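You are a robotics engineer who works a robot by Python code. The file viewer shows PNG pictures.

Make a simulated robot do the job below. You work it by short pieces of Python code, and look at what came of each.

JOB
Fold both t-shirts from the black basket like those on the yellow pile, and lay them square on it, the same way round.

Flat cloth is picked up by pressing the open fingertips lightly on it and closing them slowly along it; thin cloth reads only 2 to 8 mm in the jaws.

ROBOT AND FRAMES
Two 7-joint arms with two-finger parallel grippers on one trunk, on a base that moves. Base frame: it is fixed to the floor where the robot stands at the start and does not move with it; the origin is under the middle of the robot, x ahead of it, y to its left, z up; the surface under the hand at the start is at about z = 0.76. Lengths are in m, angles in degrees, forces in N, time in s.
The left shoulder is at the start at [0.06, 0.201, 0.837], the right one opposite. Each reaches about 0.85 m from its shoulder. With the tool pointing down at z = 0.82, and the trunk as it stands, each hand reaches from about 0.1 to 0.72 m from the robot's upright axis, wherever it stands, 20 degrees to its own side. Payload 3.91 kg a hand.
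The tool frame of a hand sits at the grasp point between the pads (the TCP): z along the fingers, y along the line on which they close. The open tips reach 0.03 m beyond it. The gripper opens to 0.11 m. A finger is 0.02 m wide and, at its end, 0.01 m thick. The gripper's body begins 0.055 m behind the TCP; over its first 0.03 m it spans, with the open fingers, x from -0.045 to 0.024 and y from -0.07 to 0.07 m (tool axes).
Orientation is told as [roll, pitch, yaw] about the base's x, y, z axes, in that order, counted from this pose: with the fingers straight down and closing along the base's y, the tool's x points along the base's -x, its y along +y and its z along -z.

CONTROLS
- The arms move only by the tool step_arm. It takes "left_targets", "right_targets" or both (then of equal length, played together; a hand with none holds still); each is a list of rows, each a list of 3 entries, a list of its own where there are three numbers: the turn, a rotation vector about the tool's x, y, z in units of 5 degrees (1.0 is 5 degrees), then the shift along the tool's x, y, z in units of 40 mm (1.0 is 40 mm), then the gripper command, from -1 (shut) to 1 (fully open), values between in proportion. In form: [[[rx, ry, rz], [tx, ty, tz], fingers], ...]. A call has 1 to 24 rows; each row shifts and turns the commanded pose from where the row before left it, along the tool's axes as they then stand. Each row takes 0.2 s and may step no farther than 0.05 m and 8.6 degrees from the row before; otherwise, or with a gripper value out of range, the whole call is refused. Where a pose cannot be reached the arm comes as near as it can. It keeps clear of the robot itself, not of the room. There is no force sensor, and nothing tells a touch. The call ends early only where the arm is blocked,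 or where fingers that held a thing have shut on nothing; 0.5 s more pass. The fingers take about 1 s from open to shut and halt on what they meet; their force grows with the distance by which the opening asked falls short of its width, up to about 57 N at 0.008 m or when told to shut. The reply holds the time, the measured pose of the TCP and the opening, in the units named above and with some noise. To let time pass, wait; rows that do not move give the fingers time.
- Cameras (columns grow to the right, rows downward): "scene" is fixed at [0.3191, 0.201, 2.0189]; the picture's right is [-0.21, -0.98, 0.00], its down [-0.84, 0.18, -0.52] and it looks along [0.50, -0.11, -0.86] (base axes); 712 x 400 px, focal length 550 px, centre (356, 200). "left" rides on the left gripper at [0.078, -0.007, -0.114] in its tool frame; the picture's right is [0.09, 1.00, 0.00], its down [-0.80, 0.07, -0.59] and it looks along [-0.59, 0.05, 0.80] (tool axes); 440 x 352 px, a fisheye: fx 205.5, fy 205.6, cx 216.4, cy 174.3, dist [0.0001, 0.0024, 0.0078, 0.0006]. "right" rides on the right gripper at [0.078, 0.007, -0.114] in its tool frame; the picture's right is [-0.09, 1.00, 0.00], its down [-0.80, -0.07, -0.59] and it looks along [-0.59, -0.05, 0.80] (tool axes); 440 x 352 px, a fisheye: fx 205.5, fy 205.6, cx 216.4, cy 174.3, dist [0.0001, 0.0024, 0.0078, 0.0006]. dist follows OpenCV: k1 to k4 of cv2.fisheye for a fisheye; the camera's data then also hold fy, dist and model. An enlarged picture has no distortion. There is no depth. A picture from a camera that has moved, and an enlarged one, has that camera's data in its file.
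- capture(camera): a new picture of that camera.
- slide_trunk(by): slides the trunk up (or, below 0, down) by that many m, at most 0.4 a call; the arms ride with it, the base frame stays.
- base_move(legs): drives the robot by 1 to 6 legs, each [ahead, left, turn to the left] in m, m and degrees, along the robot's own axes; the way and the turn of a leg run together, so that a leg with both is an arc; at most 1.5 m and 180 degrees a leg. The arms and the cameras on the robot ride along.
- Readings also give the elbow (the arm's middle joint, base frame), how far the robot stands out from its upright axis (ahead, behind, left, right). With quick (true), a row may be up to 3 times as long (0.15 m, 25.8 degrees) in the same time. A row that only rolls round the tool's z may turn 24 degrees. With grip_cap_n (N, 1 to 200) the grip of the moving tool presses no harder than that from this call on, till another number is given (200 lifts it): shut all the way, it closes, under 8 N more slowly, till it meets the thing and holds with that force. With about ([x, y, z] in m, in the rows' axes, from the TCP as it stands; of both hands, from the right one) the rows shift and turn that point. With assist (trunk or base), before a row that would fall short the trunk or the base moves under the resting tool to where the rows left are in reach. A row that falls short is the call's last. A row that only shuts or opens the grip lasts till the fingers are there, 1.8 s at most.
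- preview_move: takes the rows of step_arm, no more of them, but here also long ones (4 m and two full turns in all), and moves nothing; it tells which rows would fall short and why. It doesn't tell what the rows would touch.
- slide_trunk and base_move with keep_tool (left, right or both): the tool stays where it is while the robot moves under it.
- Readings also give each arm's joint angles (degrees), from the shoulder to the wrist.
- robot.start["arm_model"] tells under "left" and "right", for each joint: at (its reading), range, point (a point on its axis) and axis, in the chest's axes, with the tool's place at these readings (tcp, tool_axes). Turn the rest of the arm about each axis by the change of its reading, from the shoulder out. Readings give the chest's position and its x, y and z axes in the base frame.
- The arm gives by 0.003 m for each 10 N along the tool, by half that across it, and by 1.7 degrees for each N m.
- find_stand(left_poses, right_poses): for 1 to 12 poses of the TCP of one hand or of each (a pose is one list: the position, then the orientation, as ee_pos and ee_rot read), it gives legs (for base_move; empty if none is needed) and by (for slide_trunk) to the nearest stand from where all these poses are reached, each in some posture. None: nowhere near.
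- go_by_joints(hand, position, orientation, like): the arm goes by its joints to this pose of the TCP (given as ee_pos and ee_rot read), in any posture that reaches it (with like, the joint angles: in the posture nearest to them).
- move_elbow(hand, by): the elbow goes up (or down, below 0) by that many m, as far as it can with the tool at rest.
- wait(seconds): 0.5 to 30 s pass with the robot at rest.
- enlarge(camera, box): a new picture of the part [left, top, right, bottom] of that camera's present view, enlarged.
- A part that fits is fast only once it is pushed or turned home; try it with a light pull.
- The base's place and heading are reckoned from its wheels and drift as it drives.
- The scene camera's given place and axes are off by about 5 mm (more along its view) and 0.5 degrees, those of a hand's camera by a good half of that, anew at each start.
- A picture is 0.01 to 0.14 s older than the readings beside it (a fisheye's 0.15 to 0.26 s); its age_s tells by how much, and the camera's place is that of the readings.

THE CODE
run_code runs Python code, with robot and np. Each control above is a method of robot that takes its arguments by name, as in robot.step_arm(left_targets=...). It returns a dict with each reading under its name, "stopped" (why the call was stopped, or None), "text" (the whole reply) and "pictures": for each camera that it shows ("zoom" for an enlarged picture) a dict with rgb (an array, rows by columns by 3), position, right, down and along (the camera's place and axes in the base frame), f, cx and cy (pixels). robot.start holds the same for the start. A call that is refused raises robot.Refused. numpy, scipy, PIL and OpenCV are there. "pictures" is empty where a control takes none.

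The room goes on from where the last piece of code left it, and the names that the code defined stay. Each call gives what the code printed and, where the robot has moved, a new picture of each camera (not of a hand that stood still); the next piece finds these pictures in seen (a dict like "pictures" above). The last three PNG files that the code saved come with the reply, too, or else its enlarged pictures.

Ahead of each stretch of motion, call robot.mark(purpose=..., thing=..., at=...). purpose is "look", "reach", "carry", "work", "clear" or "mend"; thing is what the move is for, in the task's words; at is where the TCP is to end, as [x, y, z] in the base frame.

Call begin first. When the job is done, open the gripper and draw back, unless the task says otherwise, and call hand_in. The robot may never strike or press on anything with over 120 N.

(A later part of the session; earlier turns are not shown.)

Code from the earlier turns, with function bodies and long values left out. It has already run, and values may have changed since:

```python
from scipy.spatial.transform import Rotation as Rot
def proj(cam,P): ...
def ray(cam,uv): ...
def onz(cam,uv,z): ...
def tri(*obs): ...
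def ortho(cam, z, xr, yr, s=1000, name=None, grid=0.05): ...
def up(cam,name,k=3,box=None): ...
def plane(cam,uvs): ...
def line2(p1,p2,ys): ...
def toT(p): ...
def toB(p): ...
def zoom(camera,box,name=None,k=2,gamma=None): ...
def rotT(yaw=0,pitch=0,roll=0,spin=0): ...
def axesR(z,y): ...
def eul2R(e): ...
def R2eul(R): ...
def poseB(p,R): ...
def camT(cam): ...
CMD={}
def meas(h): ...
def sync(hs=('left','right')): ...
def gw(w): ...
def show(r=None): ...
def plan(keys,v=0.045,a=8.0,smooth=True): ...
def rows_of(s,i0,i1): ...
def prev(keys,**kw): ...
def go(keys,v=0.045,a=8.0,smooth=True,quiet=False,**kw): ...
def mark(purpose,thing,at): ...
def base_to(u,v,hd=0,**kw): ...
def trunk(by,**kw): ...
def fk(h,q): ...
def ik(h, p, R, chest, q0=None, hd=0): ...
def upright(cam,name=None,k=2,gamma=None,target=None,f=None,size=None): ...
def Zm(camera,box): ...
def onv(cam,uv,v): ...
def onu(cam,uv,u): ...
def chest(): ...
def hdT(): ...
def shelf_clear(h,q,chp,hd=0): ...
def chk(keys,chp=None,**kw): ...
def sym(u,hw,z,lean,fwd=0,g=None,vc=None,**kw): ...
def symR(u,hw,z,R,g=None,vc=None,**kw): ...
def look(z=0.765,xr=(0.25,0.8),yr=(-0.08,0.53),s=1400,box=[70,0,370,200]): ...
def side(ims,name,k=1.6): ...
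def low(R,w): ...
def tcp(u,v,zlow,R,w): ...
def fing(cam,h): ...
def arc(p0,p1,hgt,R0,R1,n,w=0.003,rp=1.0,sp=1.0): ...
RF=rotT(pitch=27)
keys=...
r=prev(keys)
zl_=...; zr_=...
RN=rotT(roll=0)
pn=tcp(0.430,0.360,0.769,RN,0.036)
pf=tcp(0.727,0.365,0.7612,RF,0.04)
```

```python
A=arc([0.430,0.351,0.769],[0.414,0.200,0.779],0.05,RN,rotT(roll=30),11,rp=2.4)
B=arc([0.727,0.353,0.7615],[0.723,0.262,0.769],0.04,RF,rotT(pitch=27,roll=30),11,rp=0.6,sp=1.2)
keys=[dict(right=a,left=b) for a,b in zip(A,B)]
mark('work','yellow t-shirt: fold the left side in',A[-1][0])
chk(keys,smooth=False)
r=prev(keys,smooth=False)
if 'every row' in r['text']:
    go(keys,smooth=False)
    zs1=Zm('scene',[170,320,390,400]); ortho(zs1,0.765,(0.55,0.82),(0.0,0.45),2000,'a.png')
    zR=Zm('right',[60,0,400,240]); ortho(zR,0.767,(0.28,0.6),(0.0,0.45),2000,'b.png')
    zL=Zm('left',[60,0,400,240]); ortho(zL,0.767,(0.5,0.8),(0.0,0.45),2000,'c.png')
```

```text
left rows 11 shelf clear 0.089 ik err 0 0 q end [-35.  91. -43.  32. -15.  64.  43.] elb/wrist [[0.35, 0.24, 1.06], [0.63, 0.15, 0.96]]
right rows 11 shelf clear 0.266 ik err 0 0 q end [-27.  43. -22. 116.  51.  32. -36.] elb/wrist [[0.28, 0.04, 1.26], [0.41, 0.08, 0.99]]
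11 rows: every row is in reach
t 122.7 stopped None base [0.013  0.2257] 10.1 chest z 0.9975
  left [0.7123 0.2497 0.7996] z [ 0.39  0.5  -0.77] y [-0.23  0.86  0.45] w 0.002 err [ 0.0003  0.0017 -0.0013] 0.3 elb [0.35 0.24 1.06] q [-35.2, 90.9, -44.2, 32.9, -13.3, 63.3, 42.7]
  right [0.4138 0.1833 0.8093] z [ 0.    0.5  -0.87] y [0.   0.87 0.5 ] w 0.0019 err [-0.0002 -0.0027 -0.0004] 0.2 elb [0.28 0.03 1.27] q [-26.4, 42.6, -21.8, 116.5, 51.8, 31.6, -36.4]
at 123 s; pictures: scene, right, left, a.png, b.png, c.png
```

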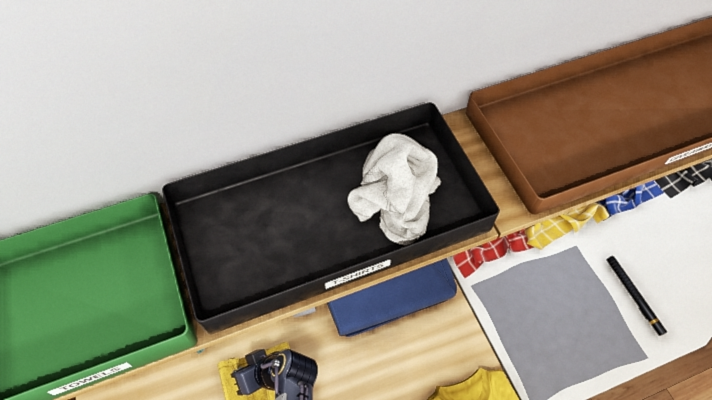

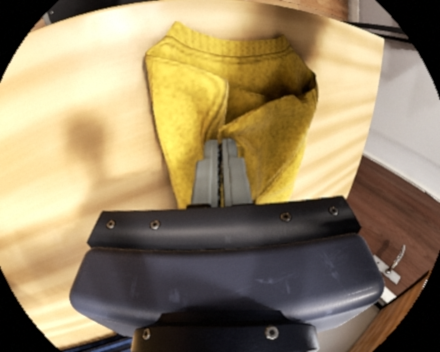

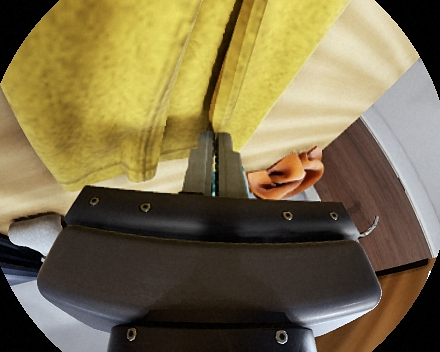

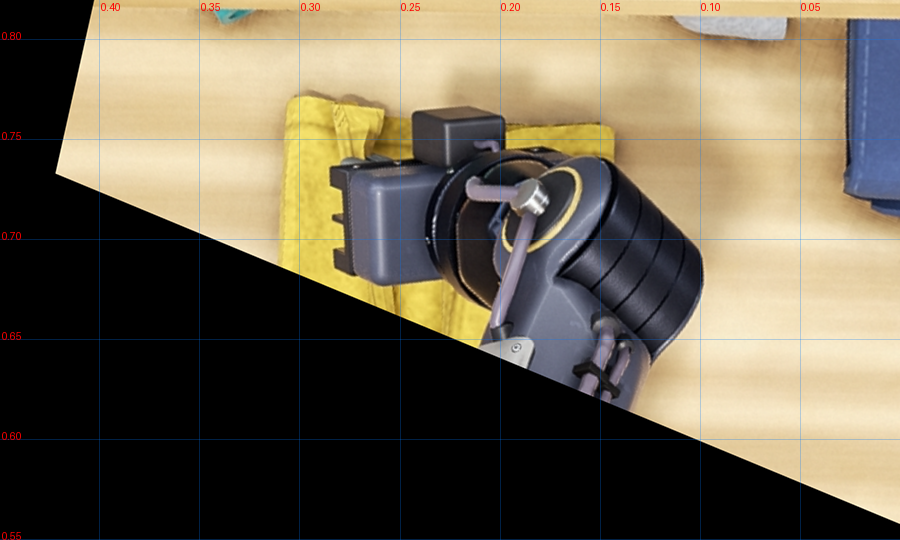

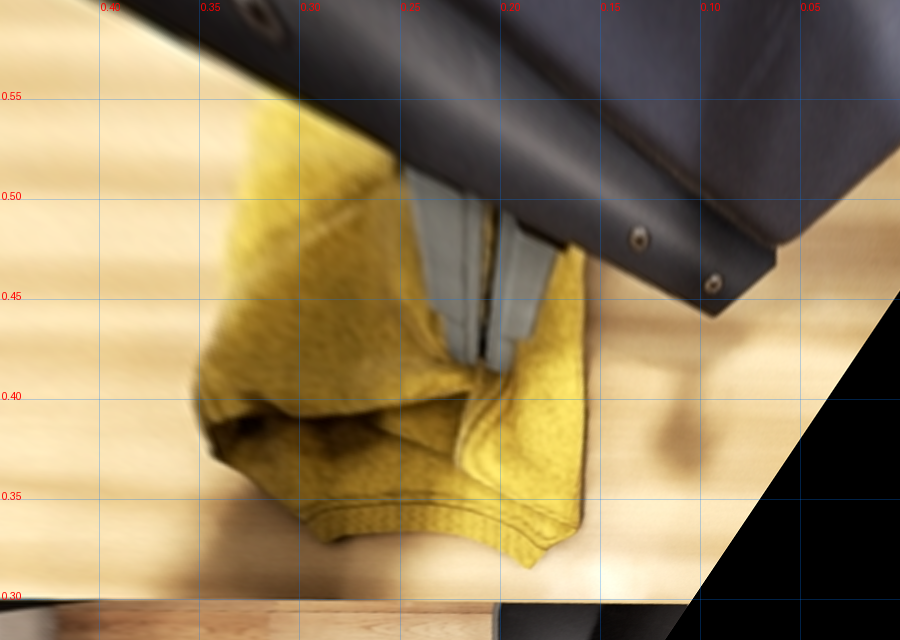

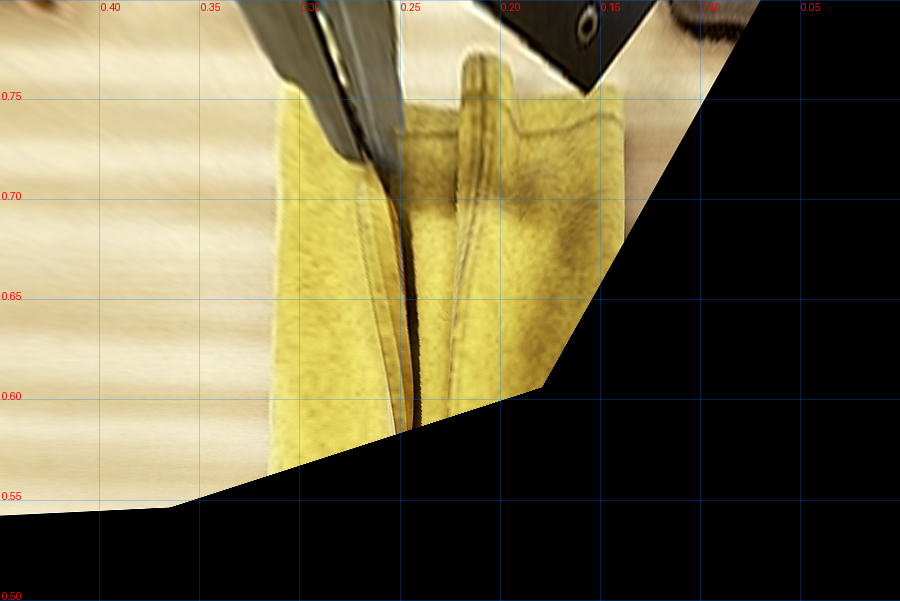

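```python
v1=upright(Zm('right',[135,10,335,160]),'a.png',target=[0.39,0.26,0.77],f=800,size=(900,700))
```

```text
at 126 s; pictures: a.png
```

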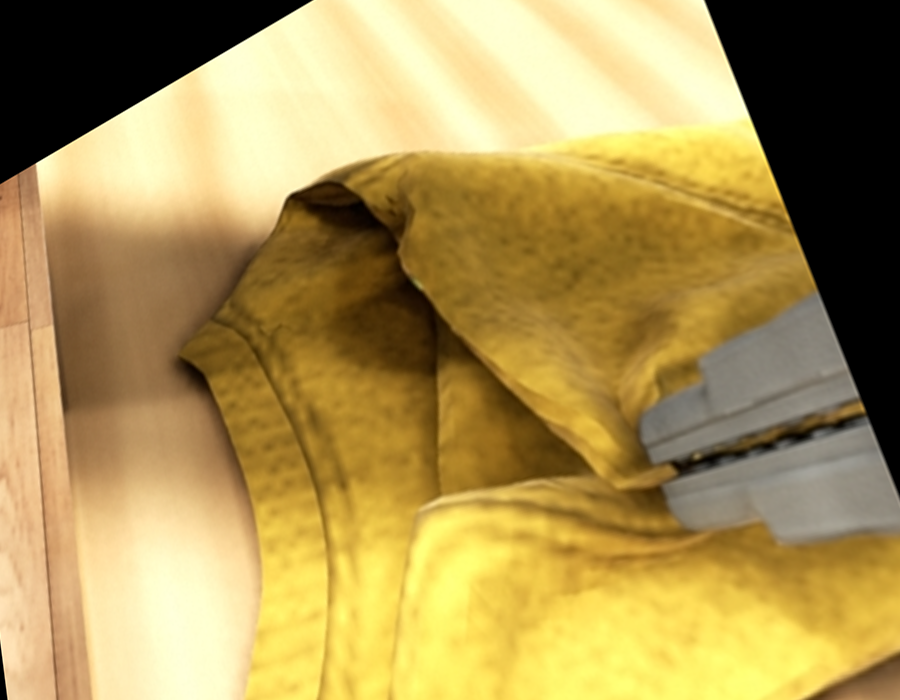

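```python
pn,Rn=CMD['right']; pf,Rf=CMD['left']
mark('work','yellow t-shirt: fold the left side in',pn+[-0.012,-0.012,0.004])
keys=[dict(right=(pn+[-0.006,-0.004,0.008],None,None),left=(pf+[0,0.001,0],None,None),n=1),
      dict(right=(pn+[-0.012,-0.012,0.006],None,None),left=(pf+[0,0.001,0],None,None),n=2),
      dict(right=(pn+[-0.012,-0.015,0.010],None,gw(0.022)),left=(pf+[0,-0.006,0.004],None,gw(0.02)),n=2),
      dict(right=(pn+[-0.012,-0.021,0.013],None,None),left=(pf+[0,-0.026,0.005],None,None),n=3),
      dict(right=(pn+[-0.012,-0.05,0.055],None,None),left=(pf+[-0.005,-0.034,0.04],rotT(pitch=27,roll=18),None),n=2),
      dict(right=([0.43,0.11,0.93],rotT(pitch=5,roll=15),gw(0.04)),left=([0.58,0.32,0.92],rotT(pitch=15,roll=-5),gw(0.04))),
      dict(right=([0.45,0.10,0.98],rotT(pitch=5,roll=12),None),left=([0.46,0.37,0.98],rotT(pitch=5,roll=-12),None))]
chk(keys)
r=prev(keys)
if 'every row' in r['text']:
    go(keys)
    zs1=Zm('scene',[170,320,390,400]); ortho(zs1,0.767,(0.55,0.82),(0.0,0.45),2000,'c.png')
    zL,zR=look(z=0.768,yr=(0.05,0.42),s=1600,box=[90,0,350,200])
```

```text
left rows 19 shelf clear 0.098 ik err 0 0 q end [-30.  19. -24. 102.  -1.  57.   7.] elb/wrist [[0.17, 0.48, 1.32], [0.44, 0.41, 1.18]]
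right rows 19 shelf clear 0.246 ik err 0 0 q end [-56.  26. -53. 103.  14.  57.  -2.] elb/wrist [[0.16, 0.03, 1.33], [0.43, 0.06, 1.18]]
19 rows: every row is in reach
t 132.3 stopped None base [0.013  0.2257] 10.1 chest z 0.9966
  left [0.4604 0.371  0.9794] z [ 0.08 -0.21 -0.98] y [ 0.02  0.98 -0.21] w 0.04 err [ 0.0004  0.001  -0.0006] 0.3 elb [0.17 0.48 1.32] q [-30.3, 19.2, -23.5, 101.5, -1.4, 57.2, 7.7]
  right [0.4505 0.0993 0.9796] z [ 0.08  0.21 -0.98] y [-0.02  0.98  0.21] w 0.0399 err [ 0.0005 -0.0007 -0.0004] 0.2 elb [0.16 0.02 1.32] q [-53.8, 24.6, -50.1, 103.3, 12.0, 56.9, -0.4]
at 132 s; pictures: scene, right, left, c.png, a.png, b.png
```

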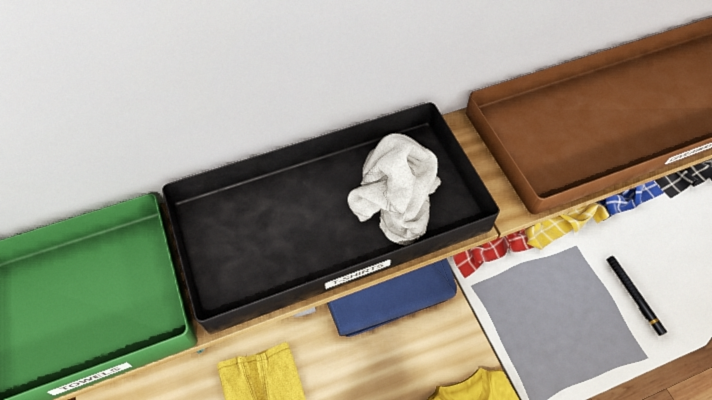

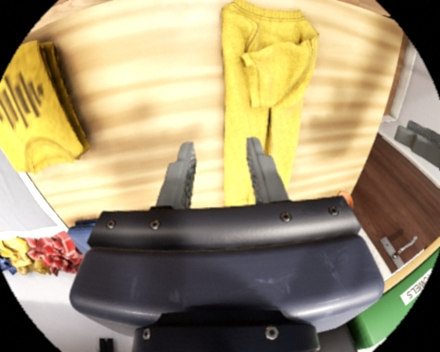

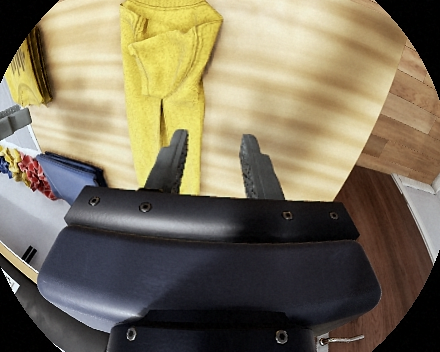

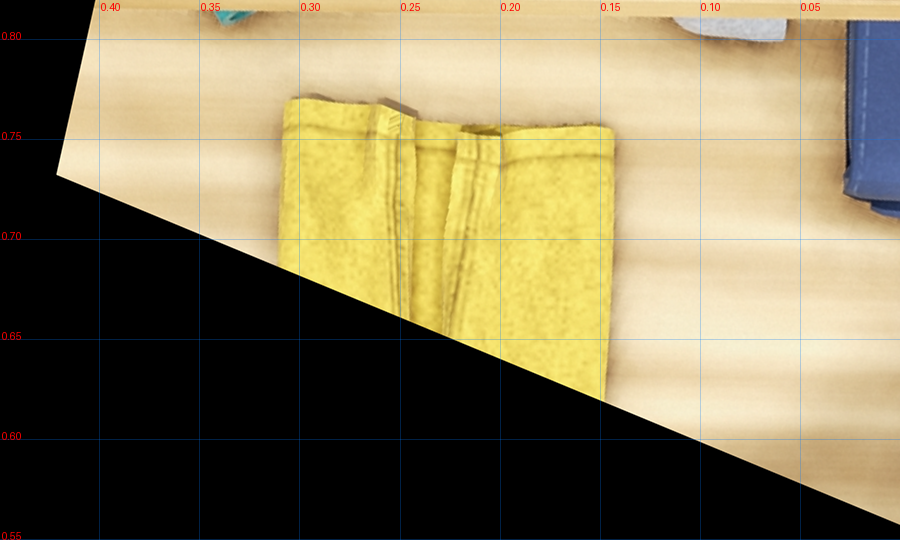

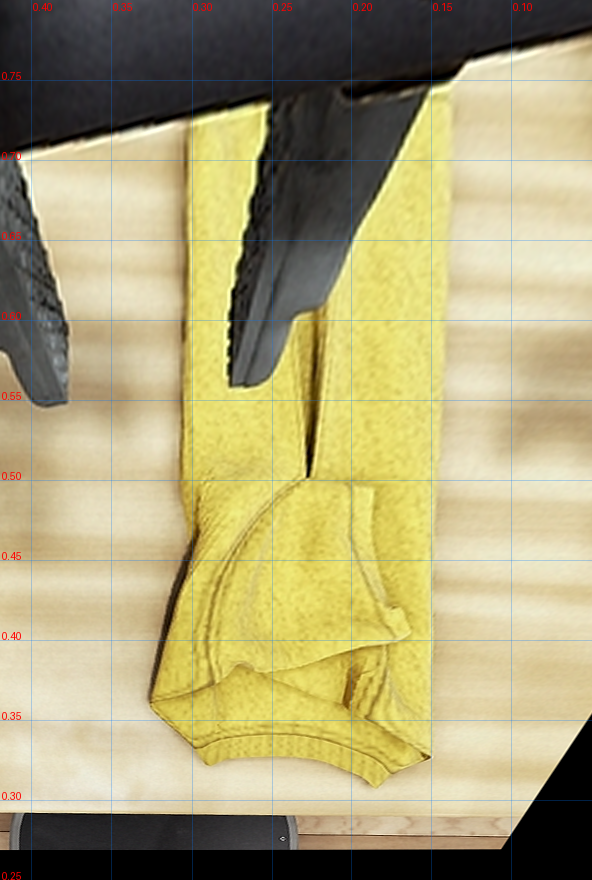

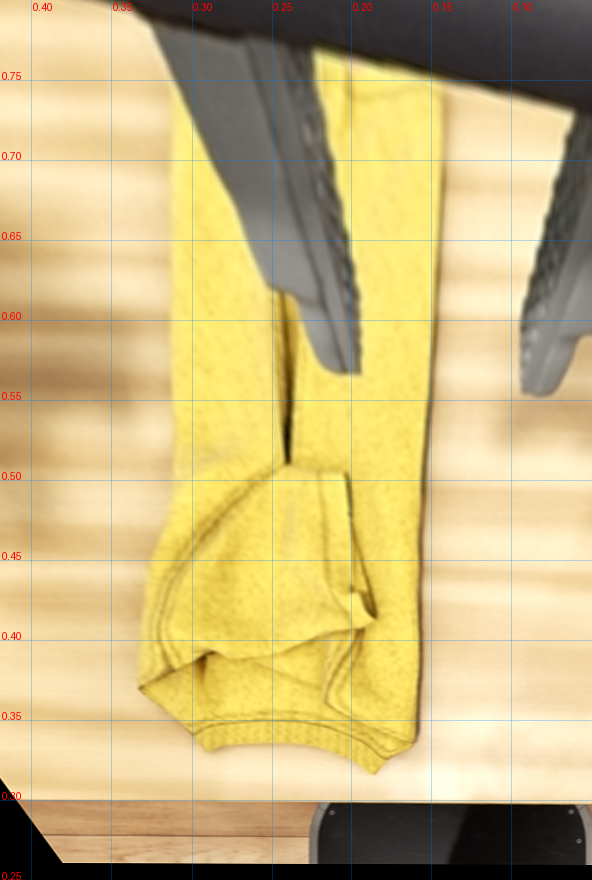

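```python
def RE(h,lean=12,fwd=0):
    return Rot.from_euler('y',-fwd,degrees=True).as_matrix()@rotT(yaw=-90 if h=='left' else 90,pitch=lean)
Rl=RE('left',12,5); Rr=RE('right',12,5)
pl=tcp(0.363,0.306,0.79,Rl,0.06); pr=tcp(0.337,0.176,0.79,Rr,0.06)
mark('reach','shoulders of the yellow t-shirt',pr)
keys=[dict(left=(pl+[0.015,0.02,0.05],RE('left',12,5),gw(0.06)),right=(pr+[0.015,-0.02,0.05],RE('right',12,5),gw(0.06))),dict(left=(pl,Rl,None),right=(pr,Rr,None),v=0.03)]
chk(keys)
r=prev(keys)
if 'every row' in r['text']:
    go(keys)
    zl_=Zm('left',[120,40,310,210]); zr_=Zm('right',[120,40,310,210]); side([zl_,zr_],'a.png')
    ortho(zl_,0.768,(0.28,0.46),(0.13,0.36),3000,'b.png',0.02);ortho(zr_,0.768,(0.28,0.46),(0.13,0.36),3000,'c.png',0.02)
```

```text
left rows 14 shelf clear 0.24 ik err 0 0 q end [-22.  30.  -8. 129. -16.  19. -61.] elb/wrist [[0.23, 0.46, 1.29], [0.34, 0.35, 1.02]]
right rows 14 shelf clear 0.247 ik err 0 0 q end [-41.  33. -19. 132.   4.  16. -71.] elb/wrist [[0.21, 0.04, 1.3], [0.32, 0.13, 1.02]]
14 rows: every row is in reach
t 136.4 stopped None base [0.013  0.2257] 10.1 chest z 0.9969
  left [0.3599 0.313  0.8241] z [ 0.09 -0.21 -0.97] y [1.   0.   0.09] w 0.0611 err [-0.0007  0.0012 -0.0005] 0.2 elb [0.23 0.47 1.29] q [-21.7, 29.8, -7.0, 129.6, -17.1, 18.8, -59.6]
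  right [0.3355 0.1693 0.8241] z [ 0.09  0.21 -0.97] y [-1.    0.   -0.09] w 0.0609 err [ 0.0009 -0.0009 -0.0005] 0.3 elb [0.21 0.04 1.3 ] q [-41.4, 32.9, -20.1, 132.0, 4.7, 15.4, -71.3]
at 136 s; pictures: scene, right, left, a.png, b.png, c.png
```

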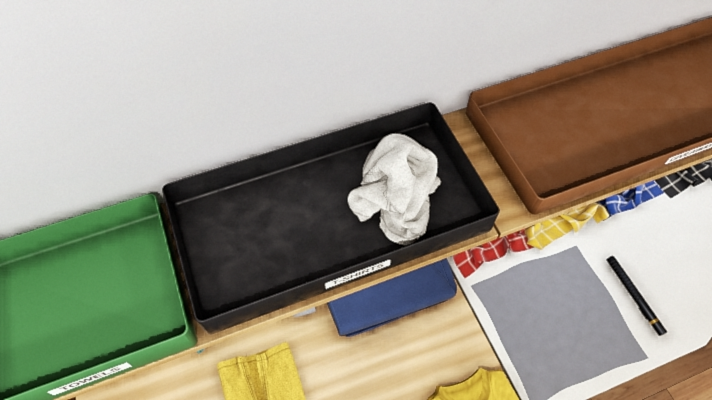

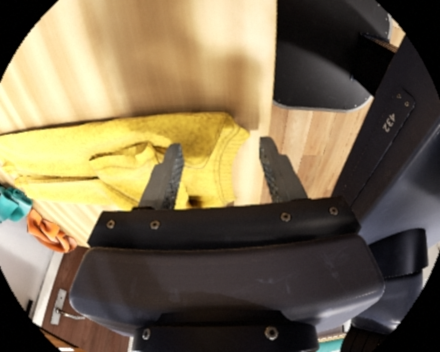

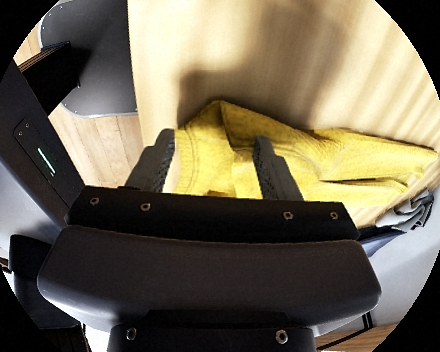

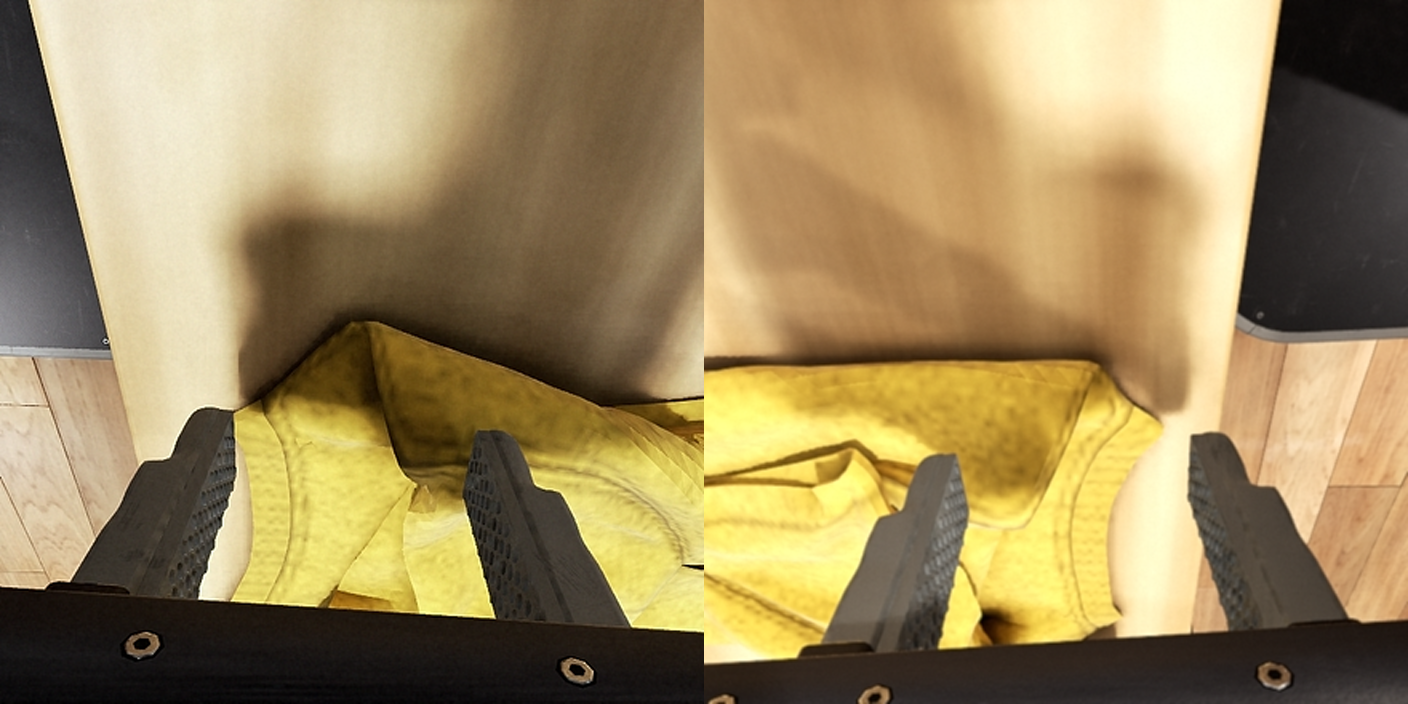

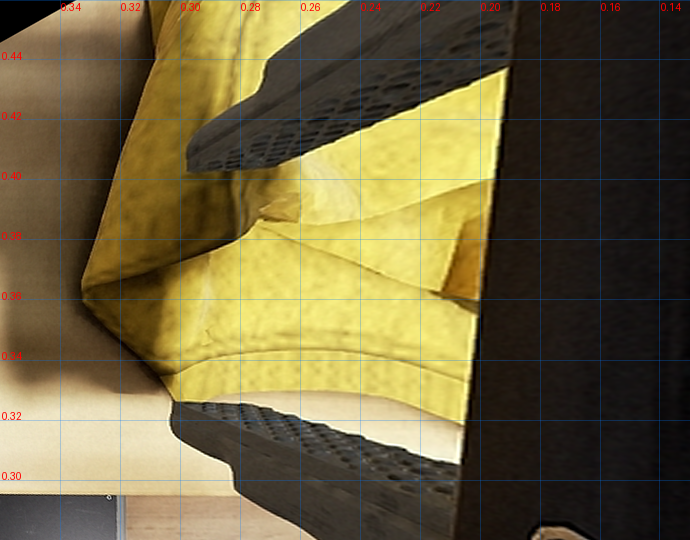

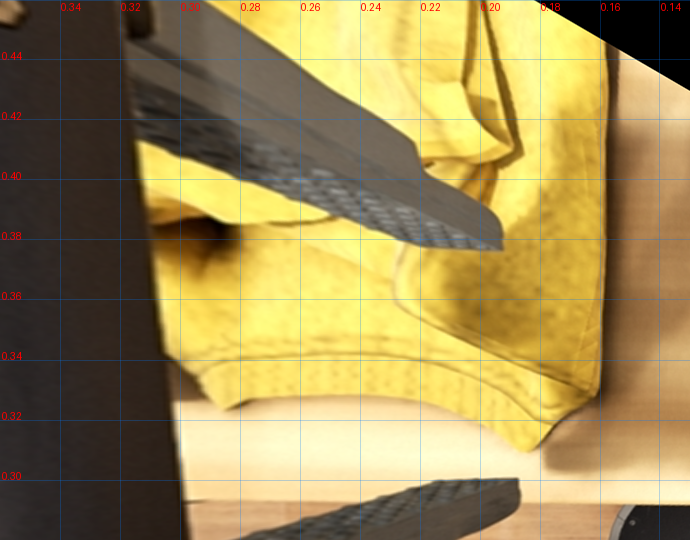

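```python
pl=tcp(0.3595,0.311,0.7605,Rl,0.066); pr=tcp(0.331,0.177,0.7605,Rr,0.06)
go([dict(left=(pl+[0,0,0.014],Rl,gw(0.066)),right=(pr+[0,0,0.014],Rr,None),n=2),dict(left=(pl,Rl,None),right=(pr,Rr,None),n=3)],smooth=False)
side([Zm('left',[150,80,290,200]),Zm('right',[150,80,290,200])],'a.png')
```

```text
t 137.9 stopped None base [0.013  0.2257] 10.1 chest z 0.9969
  left [0.3563 0.318  0.7949] z [ 0.09 -0.21 -0.97] y [1.   0.   0.09] w 0.066 err [-0.0009  0.0012 -0.0005] 0.2 elb [0.25 0.46 1.28] q [-20.3, 34.9, -8.6, 130.8, -18.7, 12.1, -59.8]
  right [0.3291 0.1701 0.7948] z [ 0.09  0.21 -0.97] y [-1.    0.   -0.09] w 0.0609 err [ 0.0005 -0.0011 -0.0003] 0.3 elb [0.24 0.05 1.29] q [-37.4, 38.4, -16.7, 133.3, 5.3, 8.2, -72.2]
at 138 s; pictures: scene, right, left, a.png
```

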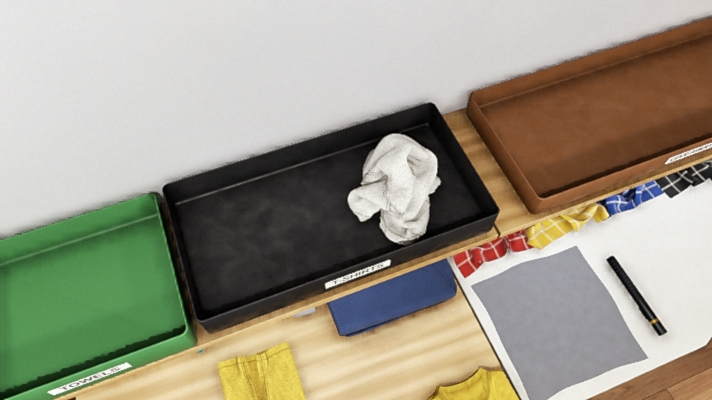

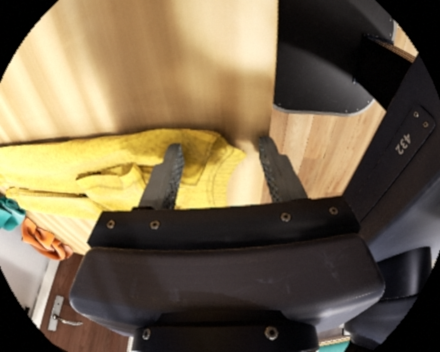

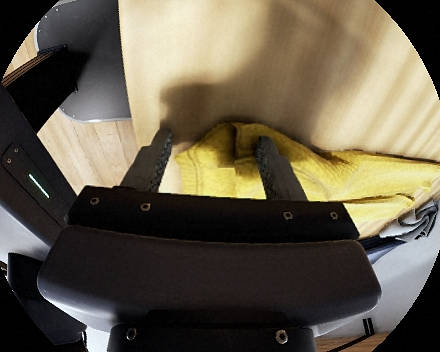

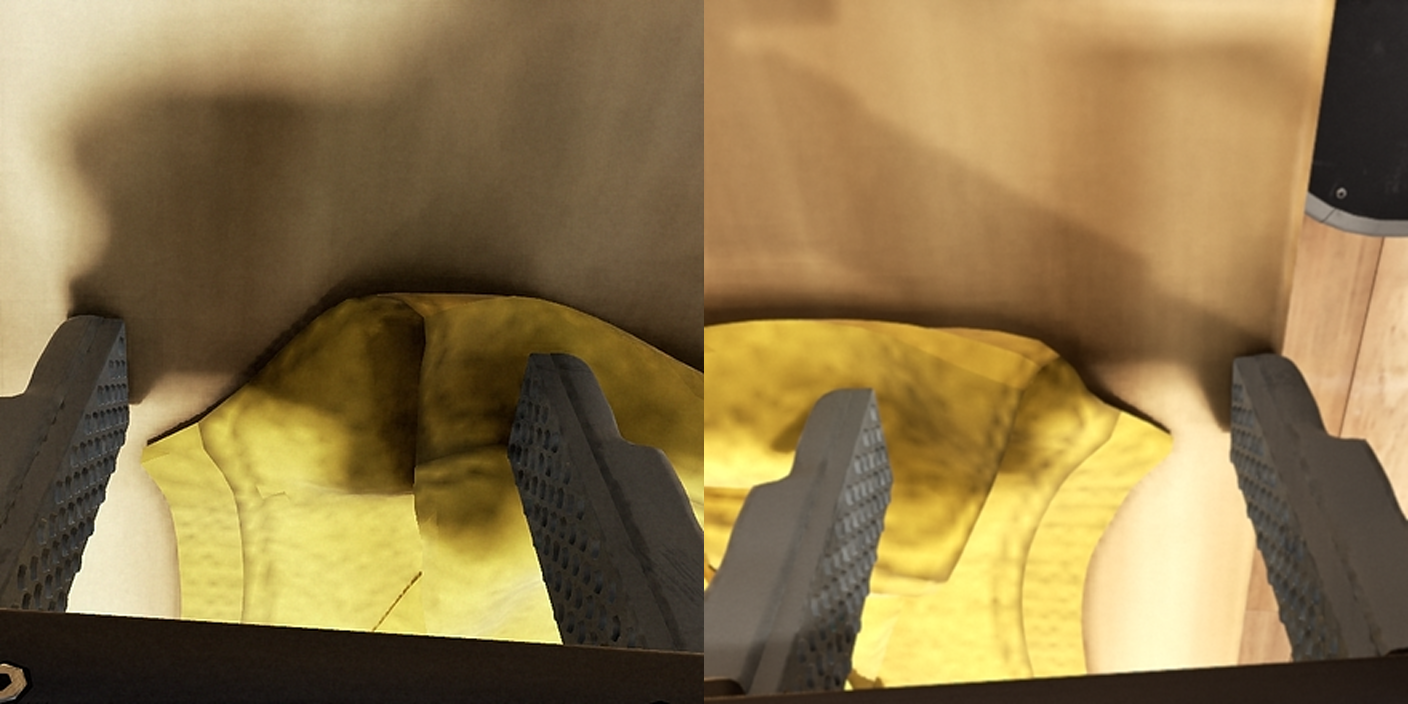

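```python
go([dict(left=(pl+[0,0,-0.002],Rl,None),right=(pr+[0,0,-0.002],Rr,None),n=1),dict(left=(pl+[0.004,0,-0.0035],None,-1),right=(pr+[0.004,0,-0.0035],None,-1),n=7),dict(left=(None,None,-1),right=(None,None,-1),n=2)],smooth=False)
side([Zm('left',[150,80,290,200]),Zm('right',[150,80,290,200])],'a.png')
```

```text
t 142.9 stopped None base [0.013  0.2257] 10.1 chest z 0.9969
  left [0.3624 0.318  0.7946] z [ 0.09 -0.21 -0.97] y [1.  0.  0.1] w 0.0022 err [0.0013 0.0012 0.0027] 0.5 elb [0.26 0.45 1.28] q [-20.7, 35.4, -9.1, 129.9, -19.0, 12.2, -59.6]
  right [0.3339 0.17   0.7942] z [ 0.09  0.21 -0.97] y [-1.   -0.   -0.09] w 0.0034 err [ 0.0013 -0.0012  0.0026] 0.3 elb [0.24 0.05 1.29] q [-36.4, 38.6, -16.3, 132.6, 4.8, 8.3, -72.6]
at 143 s; pictures: scene, right, left, a.png
```

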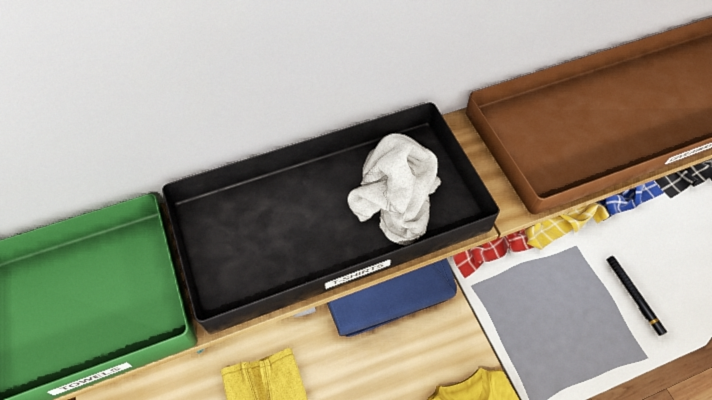

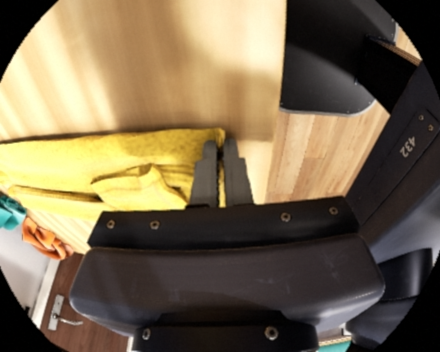

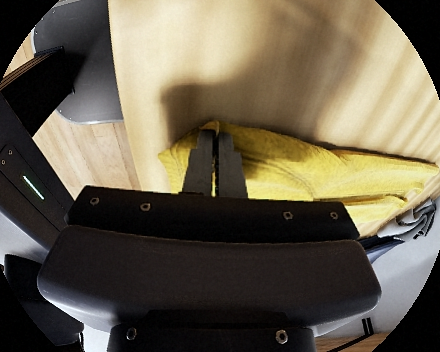

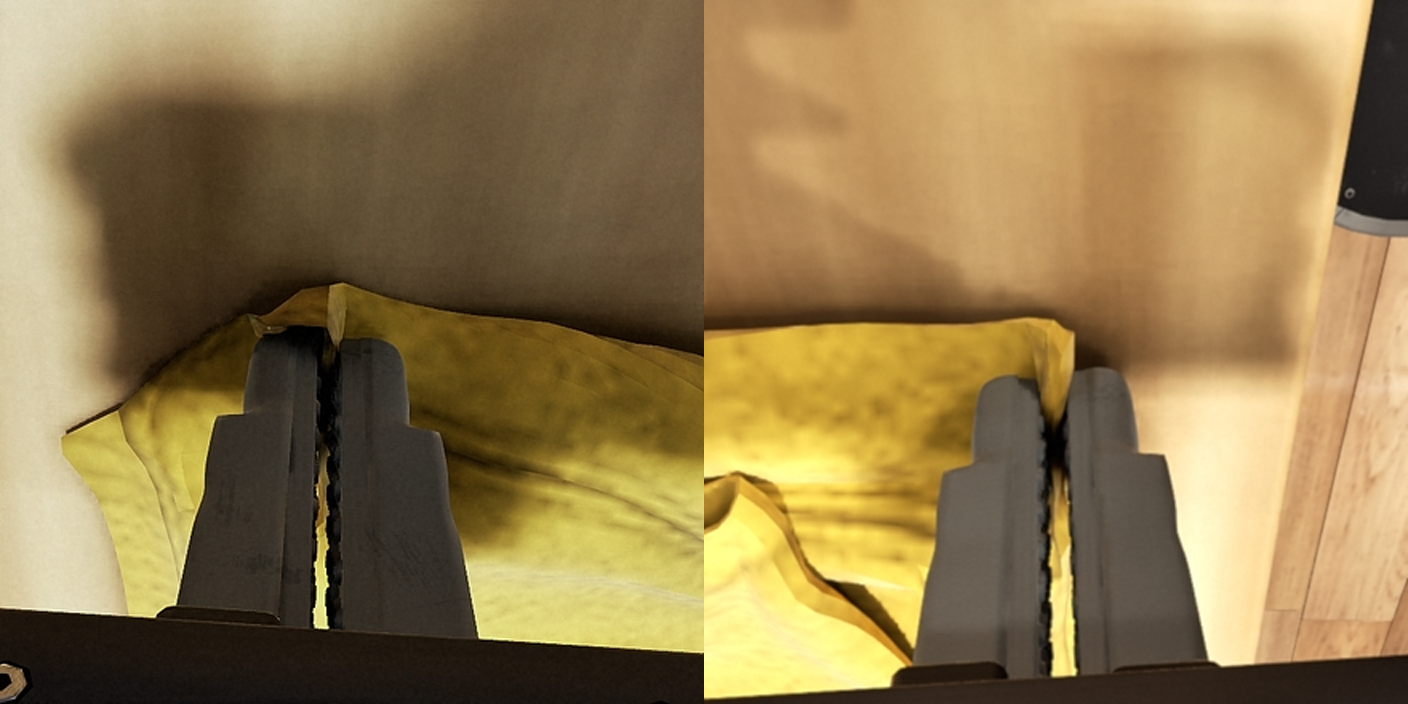

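```python
mark('mend','left shoulder of the yellow t-shirt',[0.35,0.308,0.793])
Rl=RE('left',-2,5)
pl0=CMD['left'][0]; pl=tcp(0.348,0.309,0.759,Rl,0.072)
pr1=CMD['right'][0]+[0,0,0.002]
keys=[dict(left=(pl0+[0,0,0.006],None,gw(0.015)),right=(pr1,None,-1),n=2),dict(left=(pl0+[-0.004,-0.003,0.025],RE('left',6,5),gw(0.05)),n=2),dict(left=(pl+[0,0,0.02],Rl,gw(0.072)),n=2),dict(left=(pl,Rl,None),n=3)]
r=prev(keys,smooth=False)
if 'every row' in r['text']:
    go(keys,smooth=False)
    up(Zm('left',[150,80,290,200]),'a.png',1.6)
```

```text
9 rows: every row is in reach
t 145.1 stopped None base [0.013  0.2257] 10.1 chest z 0.9974
  left [0.3458 0.31   0.794 ] z [ 0.08  0.04 -1.  ] y [ 1.   -0.    0.08] w 0.0724 err [0.0002 0.0019 0.0009] 0.4 elb [0.23 0.36 1.29] q [-44.6, 41.5, -23.3, 128.6, -21.1, 19.1, -44.4]
  right [0.3333 0.1696 0.7947] z [ 0.09  0.21 -0.97] y [-1.   -0.   -0.09] w 0.0034 err [ 0.0007 -0.0016  0.0011] 0.2 elb [0.24 0.05 1.29] q [-36.4, 38.6, -16.3, 132.6, 4.8, 8.5, -72.6]
at 145 s; pictures: scene, left, a.png
```

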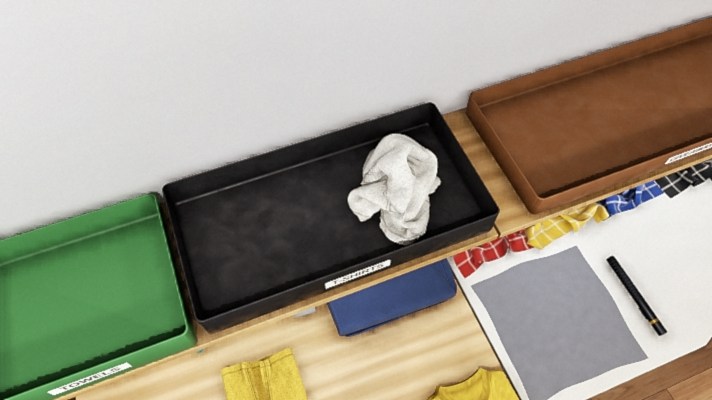

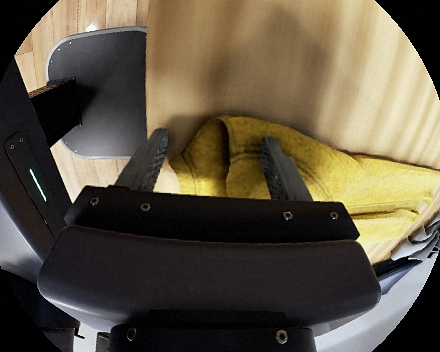

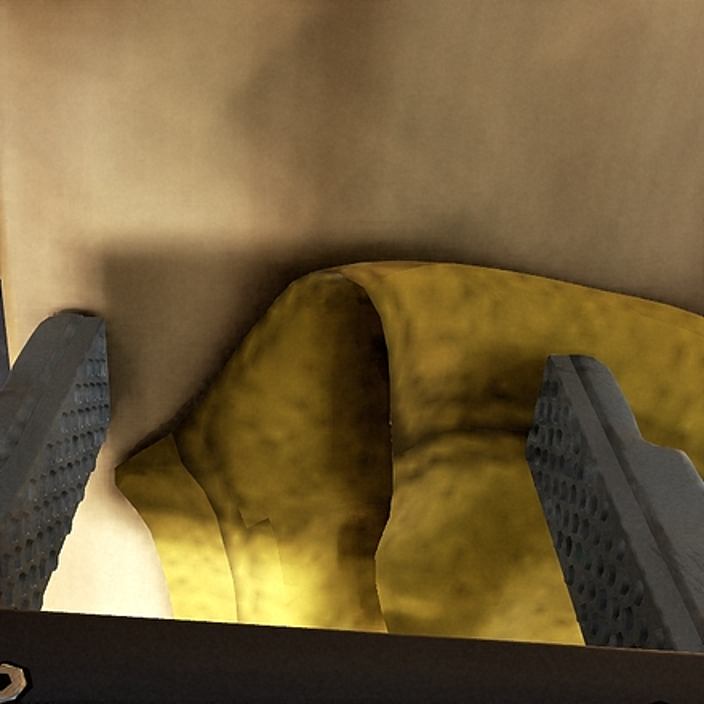

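```python
go([dict(left=(pl+[0,-0.002,-0.001],Rl,gw(0.064)),n=1),dict(left=(pl+[0.008,-0.003,-0.003],None,-1),n=7),dict(left=(None,None,-1),n=2)],smooth=False)
up(Zm('left',[150,80,290,200]),'a.png',1.6)
```

```text
t 147.2 stopped None base [0.013  0.2257] 10.1 chest z 0.9974
  left [0.3537 0.3064 0.7933] z [ 0.09  0.04 -1.  ] y [1.   0.   0.09] w 0.0085 err [0.0001 0.0014 0.0032] 0.2 elb [0.24 0.36 1.29] q [-44.3, 42.3, -23.1, 127.2, -21.1, 19.3, -44.3]
  right [0.3332 0.1695 0.7946] z [ 0.09  0.21 -0.97] y [-1.   -0.   -0.09] w 0.0034 err [ 0.0006 -0.0017  0.001 ] 0.2 elb [0.24 0.05 1.29] q [-36.4, 38.6, -16.3, 132.6, 4.8, 8.5, -72.6]
at 147 s; pictures: scene, left, a.png
```

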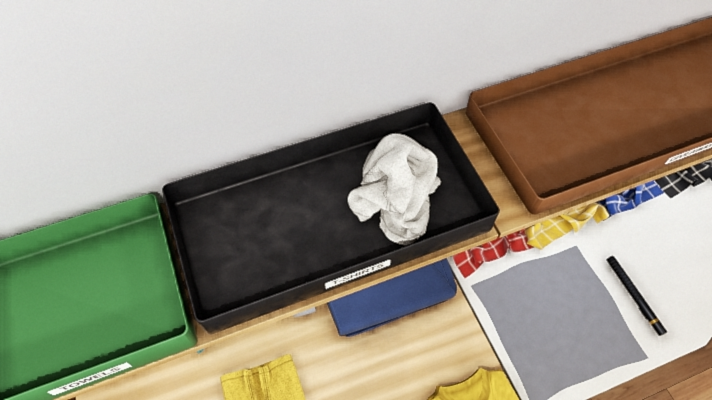

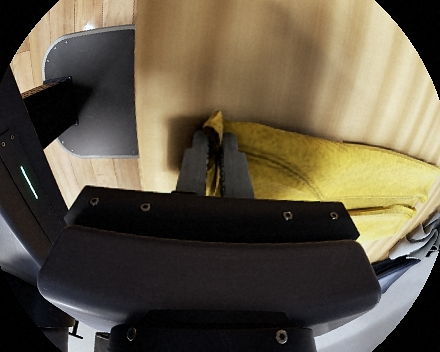

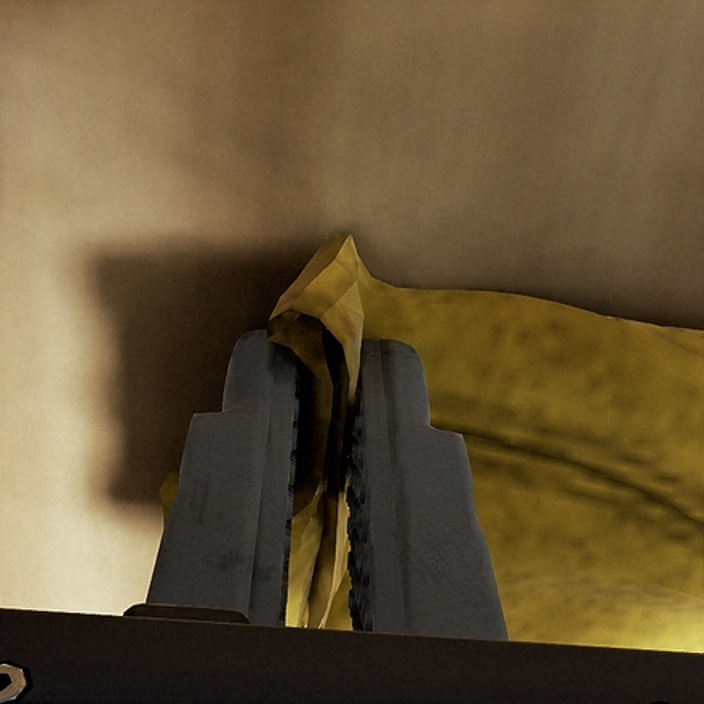

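```python
mark('work','yellow t-shirt: fold it in half',[0.40,0.17,0.93])
def two(ul,vl,zl,ur,vr,zr,lean=12,fwd=0,g=None,**kw):
    Rl=RE('left',lean,fwd);Rr=RE('right',lean,fwd)
    return dict(left=(tcp(ul,vl,zl,Rl,0.005),Rl,g),right=(tcp(ur,vr,zr,Rr,0.005),Rr,g),**kw)
keys=[two(0.356,0.306,0.785,0.335,0.176,0.785,8,8,v=0.015),two(0.362,0.304,0.88,0.345,0.174,0.895,10,12,v=0.025),two(0.42,0.302,0.895,0.41,0.172,0.915,12,8,v=0.025)]
r=prev(keys)
if 'every row' in r['text']:
    go(keys)
    zs1=Zm('scene',[170,320,390,400]); ortho(zs1,0.767,(0.55,0.82),(0.0,0.45),2000,'c.png')
    zL=Zm('left',[180,40,440,240]); zR=Zm('right',[0,40,260,240])
    ortho(zL,0.767,(0.35,0.76),(0.08,0.4),1600,'a.png');ortho(zR,0.767,(0.35,0.76),(0.08,0.4),1600,'b.png')
```

```text
10 rows: every row is in reach
t 149.9 stopped None base [0.0129 0.2257] 10.1 chest z 0.9962
  left [0.4161 0.3087 0.9266] z [ 0.13 -0.21 -0.97] y [ 0.99 -0.    0.14] w 0.0043 err [-0.      0.0009 -0.001 ] 0.1 elb [0.18 0.48 1.31] q [-28.7, 20.0, -10.4, 115.6, -10.0, 40.2, -65.9]
  right [0.407  0.165  0.9474] z [ 0.14  0.21 -0.97] y [-0.99 -0.   -0.14] w 0.0033 err [ 0.0008 -0.0011 -0.0002] 0.3 elb [0.15 0.01 1.33] q [-55.7, 22.2, -36.3, 114.5, 3.7, 42.6, -73.0]
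at 150 s; pictures: scene, right, left, c.png, a.png, b.png
```

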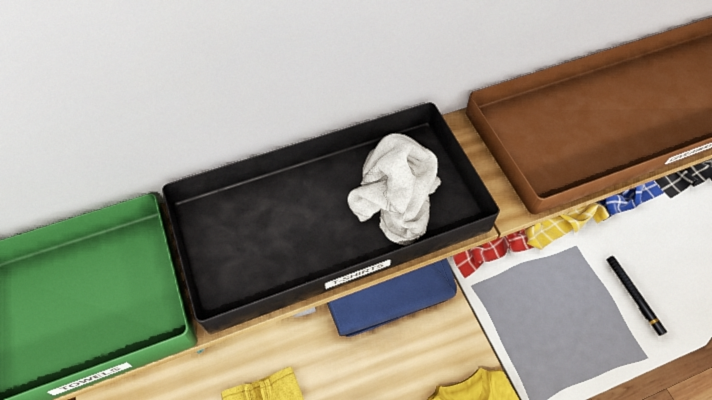

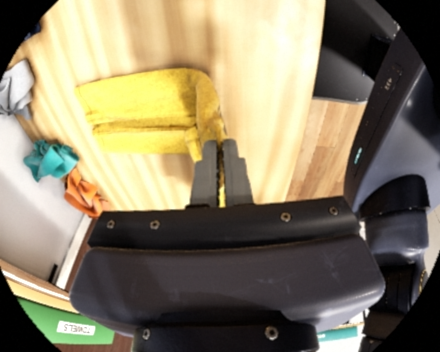

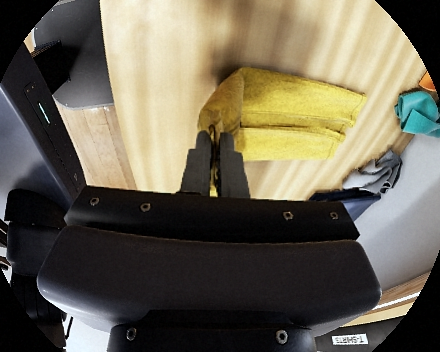

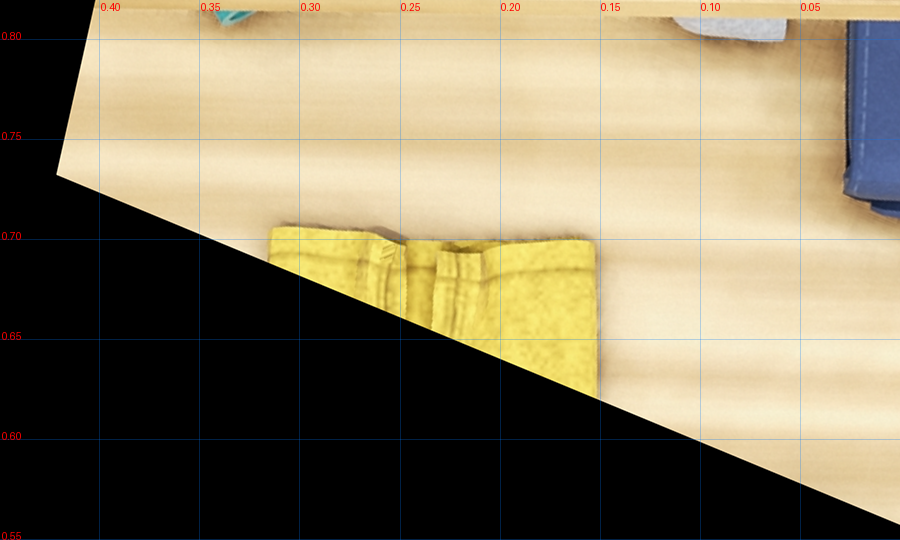

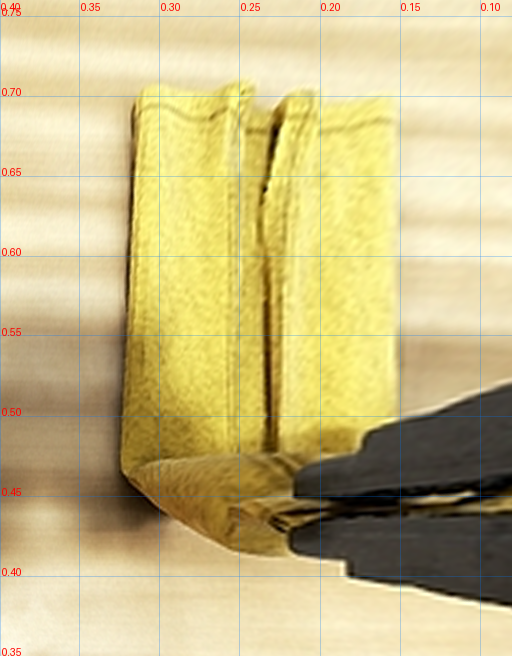

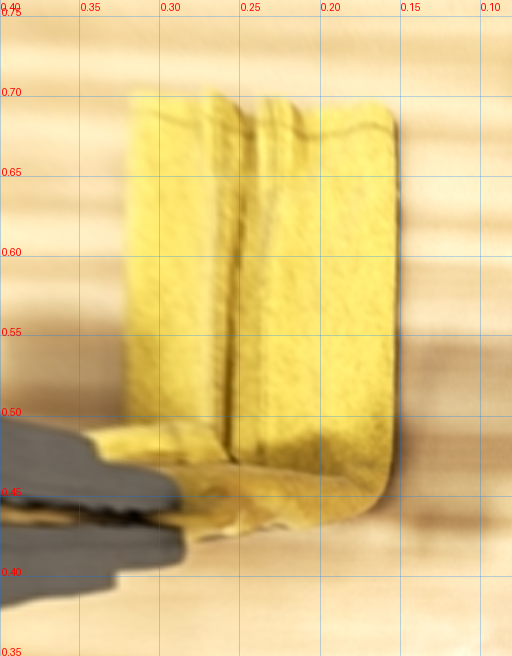

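```python
mark('work','yellow t-shirt: fold it in half',[0.66,0.167,0.808])
keys=[two(0.51,0.301,0.895,0.52,0.172,0.915,13,4),two(0.595,0.300,0.85,0.612,0.172,0.86,15,0),two(0.630,0.300,0.80,0.652,0.172,0.803,15,-3,v=0.03),two(0.637,0.300,0.776,0.659,0.172,0.776,15,-3,v=0.015)]
chk(keys,v=0.04)
r=prev(keys,v=0.04)
if 'every row' in r['text']:
    go(keys,v=0.04)
    zL=Zm('left',[20,40,420,240]); zR=Zm('right',[20,40,420,240])
    ortho(zL,0.772,(0.4,0.76),(0.08,0.4),1800,'a.png');ortho(zR,0.772,(0.4,0.76),(0.08,0.4),1800,'b.png')
    side([Zm('left',[130,70,310,200]),Zm('right',[130,70,310,200])],'c.png')
```

```text
left rows 11 shelf clear 0.067 ik err 0 0 q end [ -8.  65.  -4.  54.  -1.  64. -82.] elb/wrist [[0.38, 0.43, 1.14], [0.65, 0.36, 1.01]]
right rows 11 shelf clear 0.051 ik err 0 0 q end [-16.  73. -23.  43.  19.  70. -88.] elb/wrist [[0.38, 0.07, 1.12], [0.67, 0.11, 1.01]]
11 rows: every row is in reach
t 153.1 stopped None base [0.013  0.2257] 10.1 chest z 0.9977
  left [0.6384 0.3089 0.8073] z [-0.05 -0.26 -0.96] y [ 1.    0.   -0.05] w 0.0043 err [-0.      0.0017 -0.0008] 0.2 elb [0.38 0.43 1.15] q [-8.9, 65.0, -6.1, 55.3, 1.0, 63.1, -83.3]
  right [0.6616 0.1628 0.8088] z [-0.05  0.26 -0.96] y [-1.   -0.    0.05] w 0.0033 err [ 0.0012 -0.0019  0.0007] 0.1 elb [0.38 0.07 1.13] q [-16.8, 72.4, -24.6, 44.4, 20.2, 69.7, -88.8]
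at 154 s; pictures: scene, right, left, a.png, b.png, c.png
```

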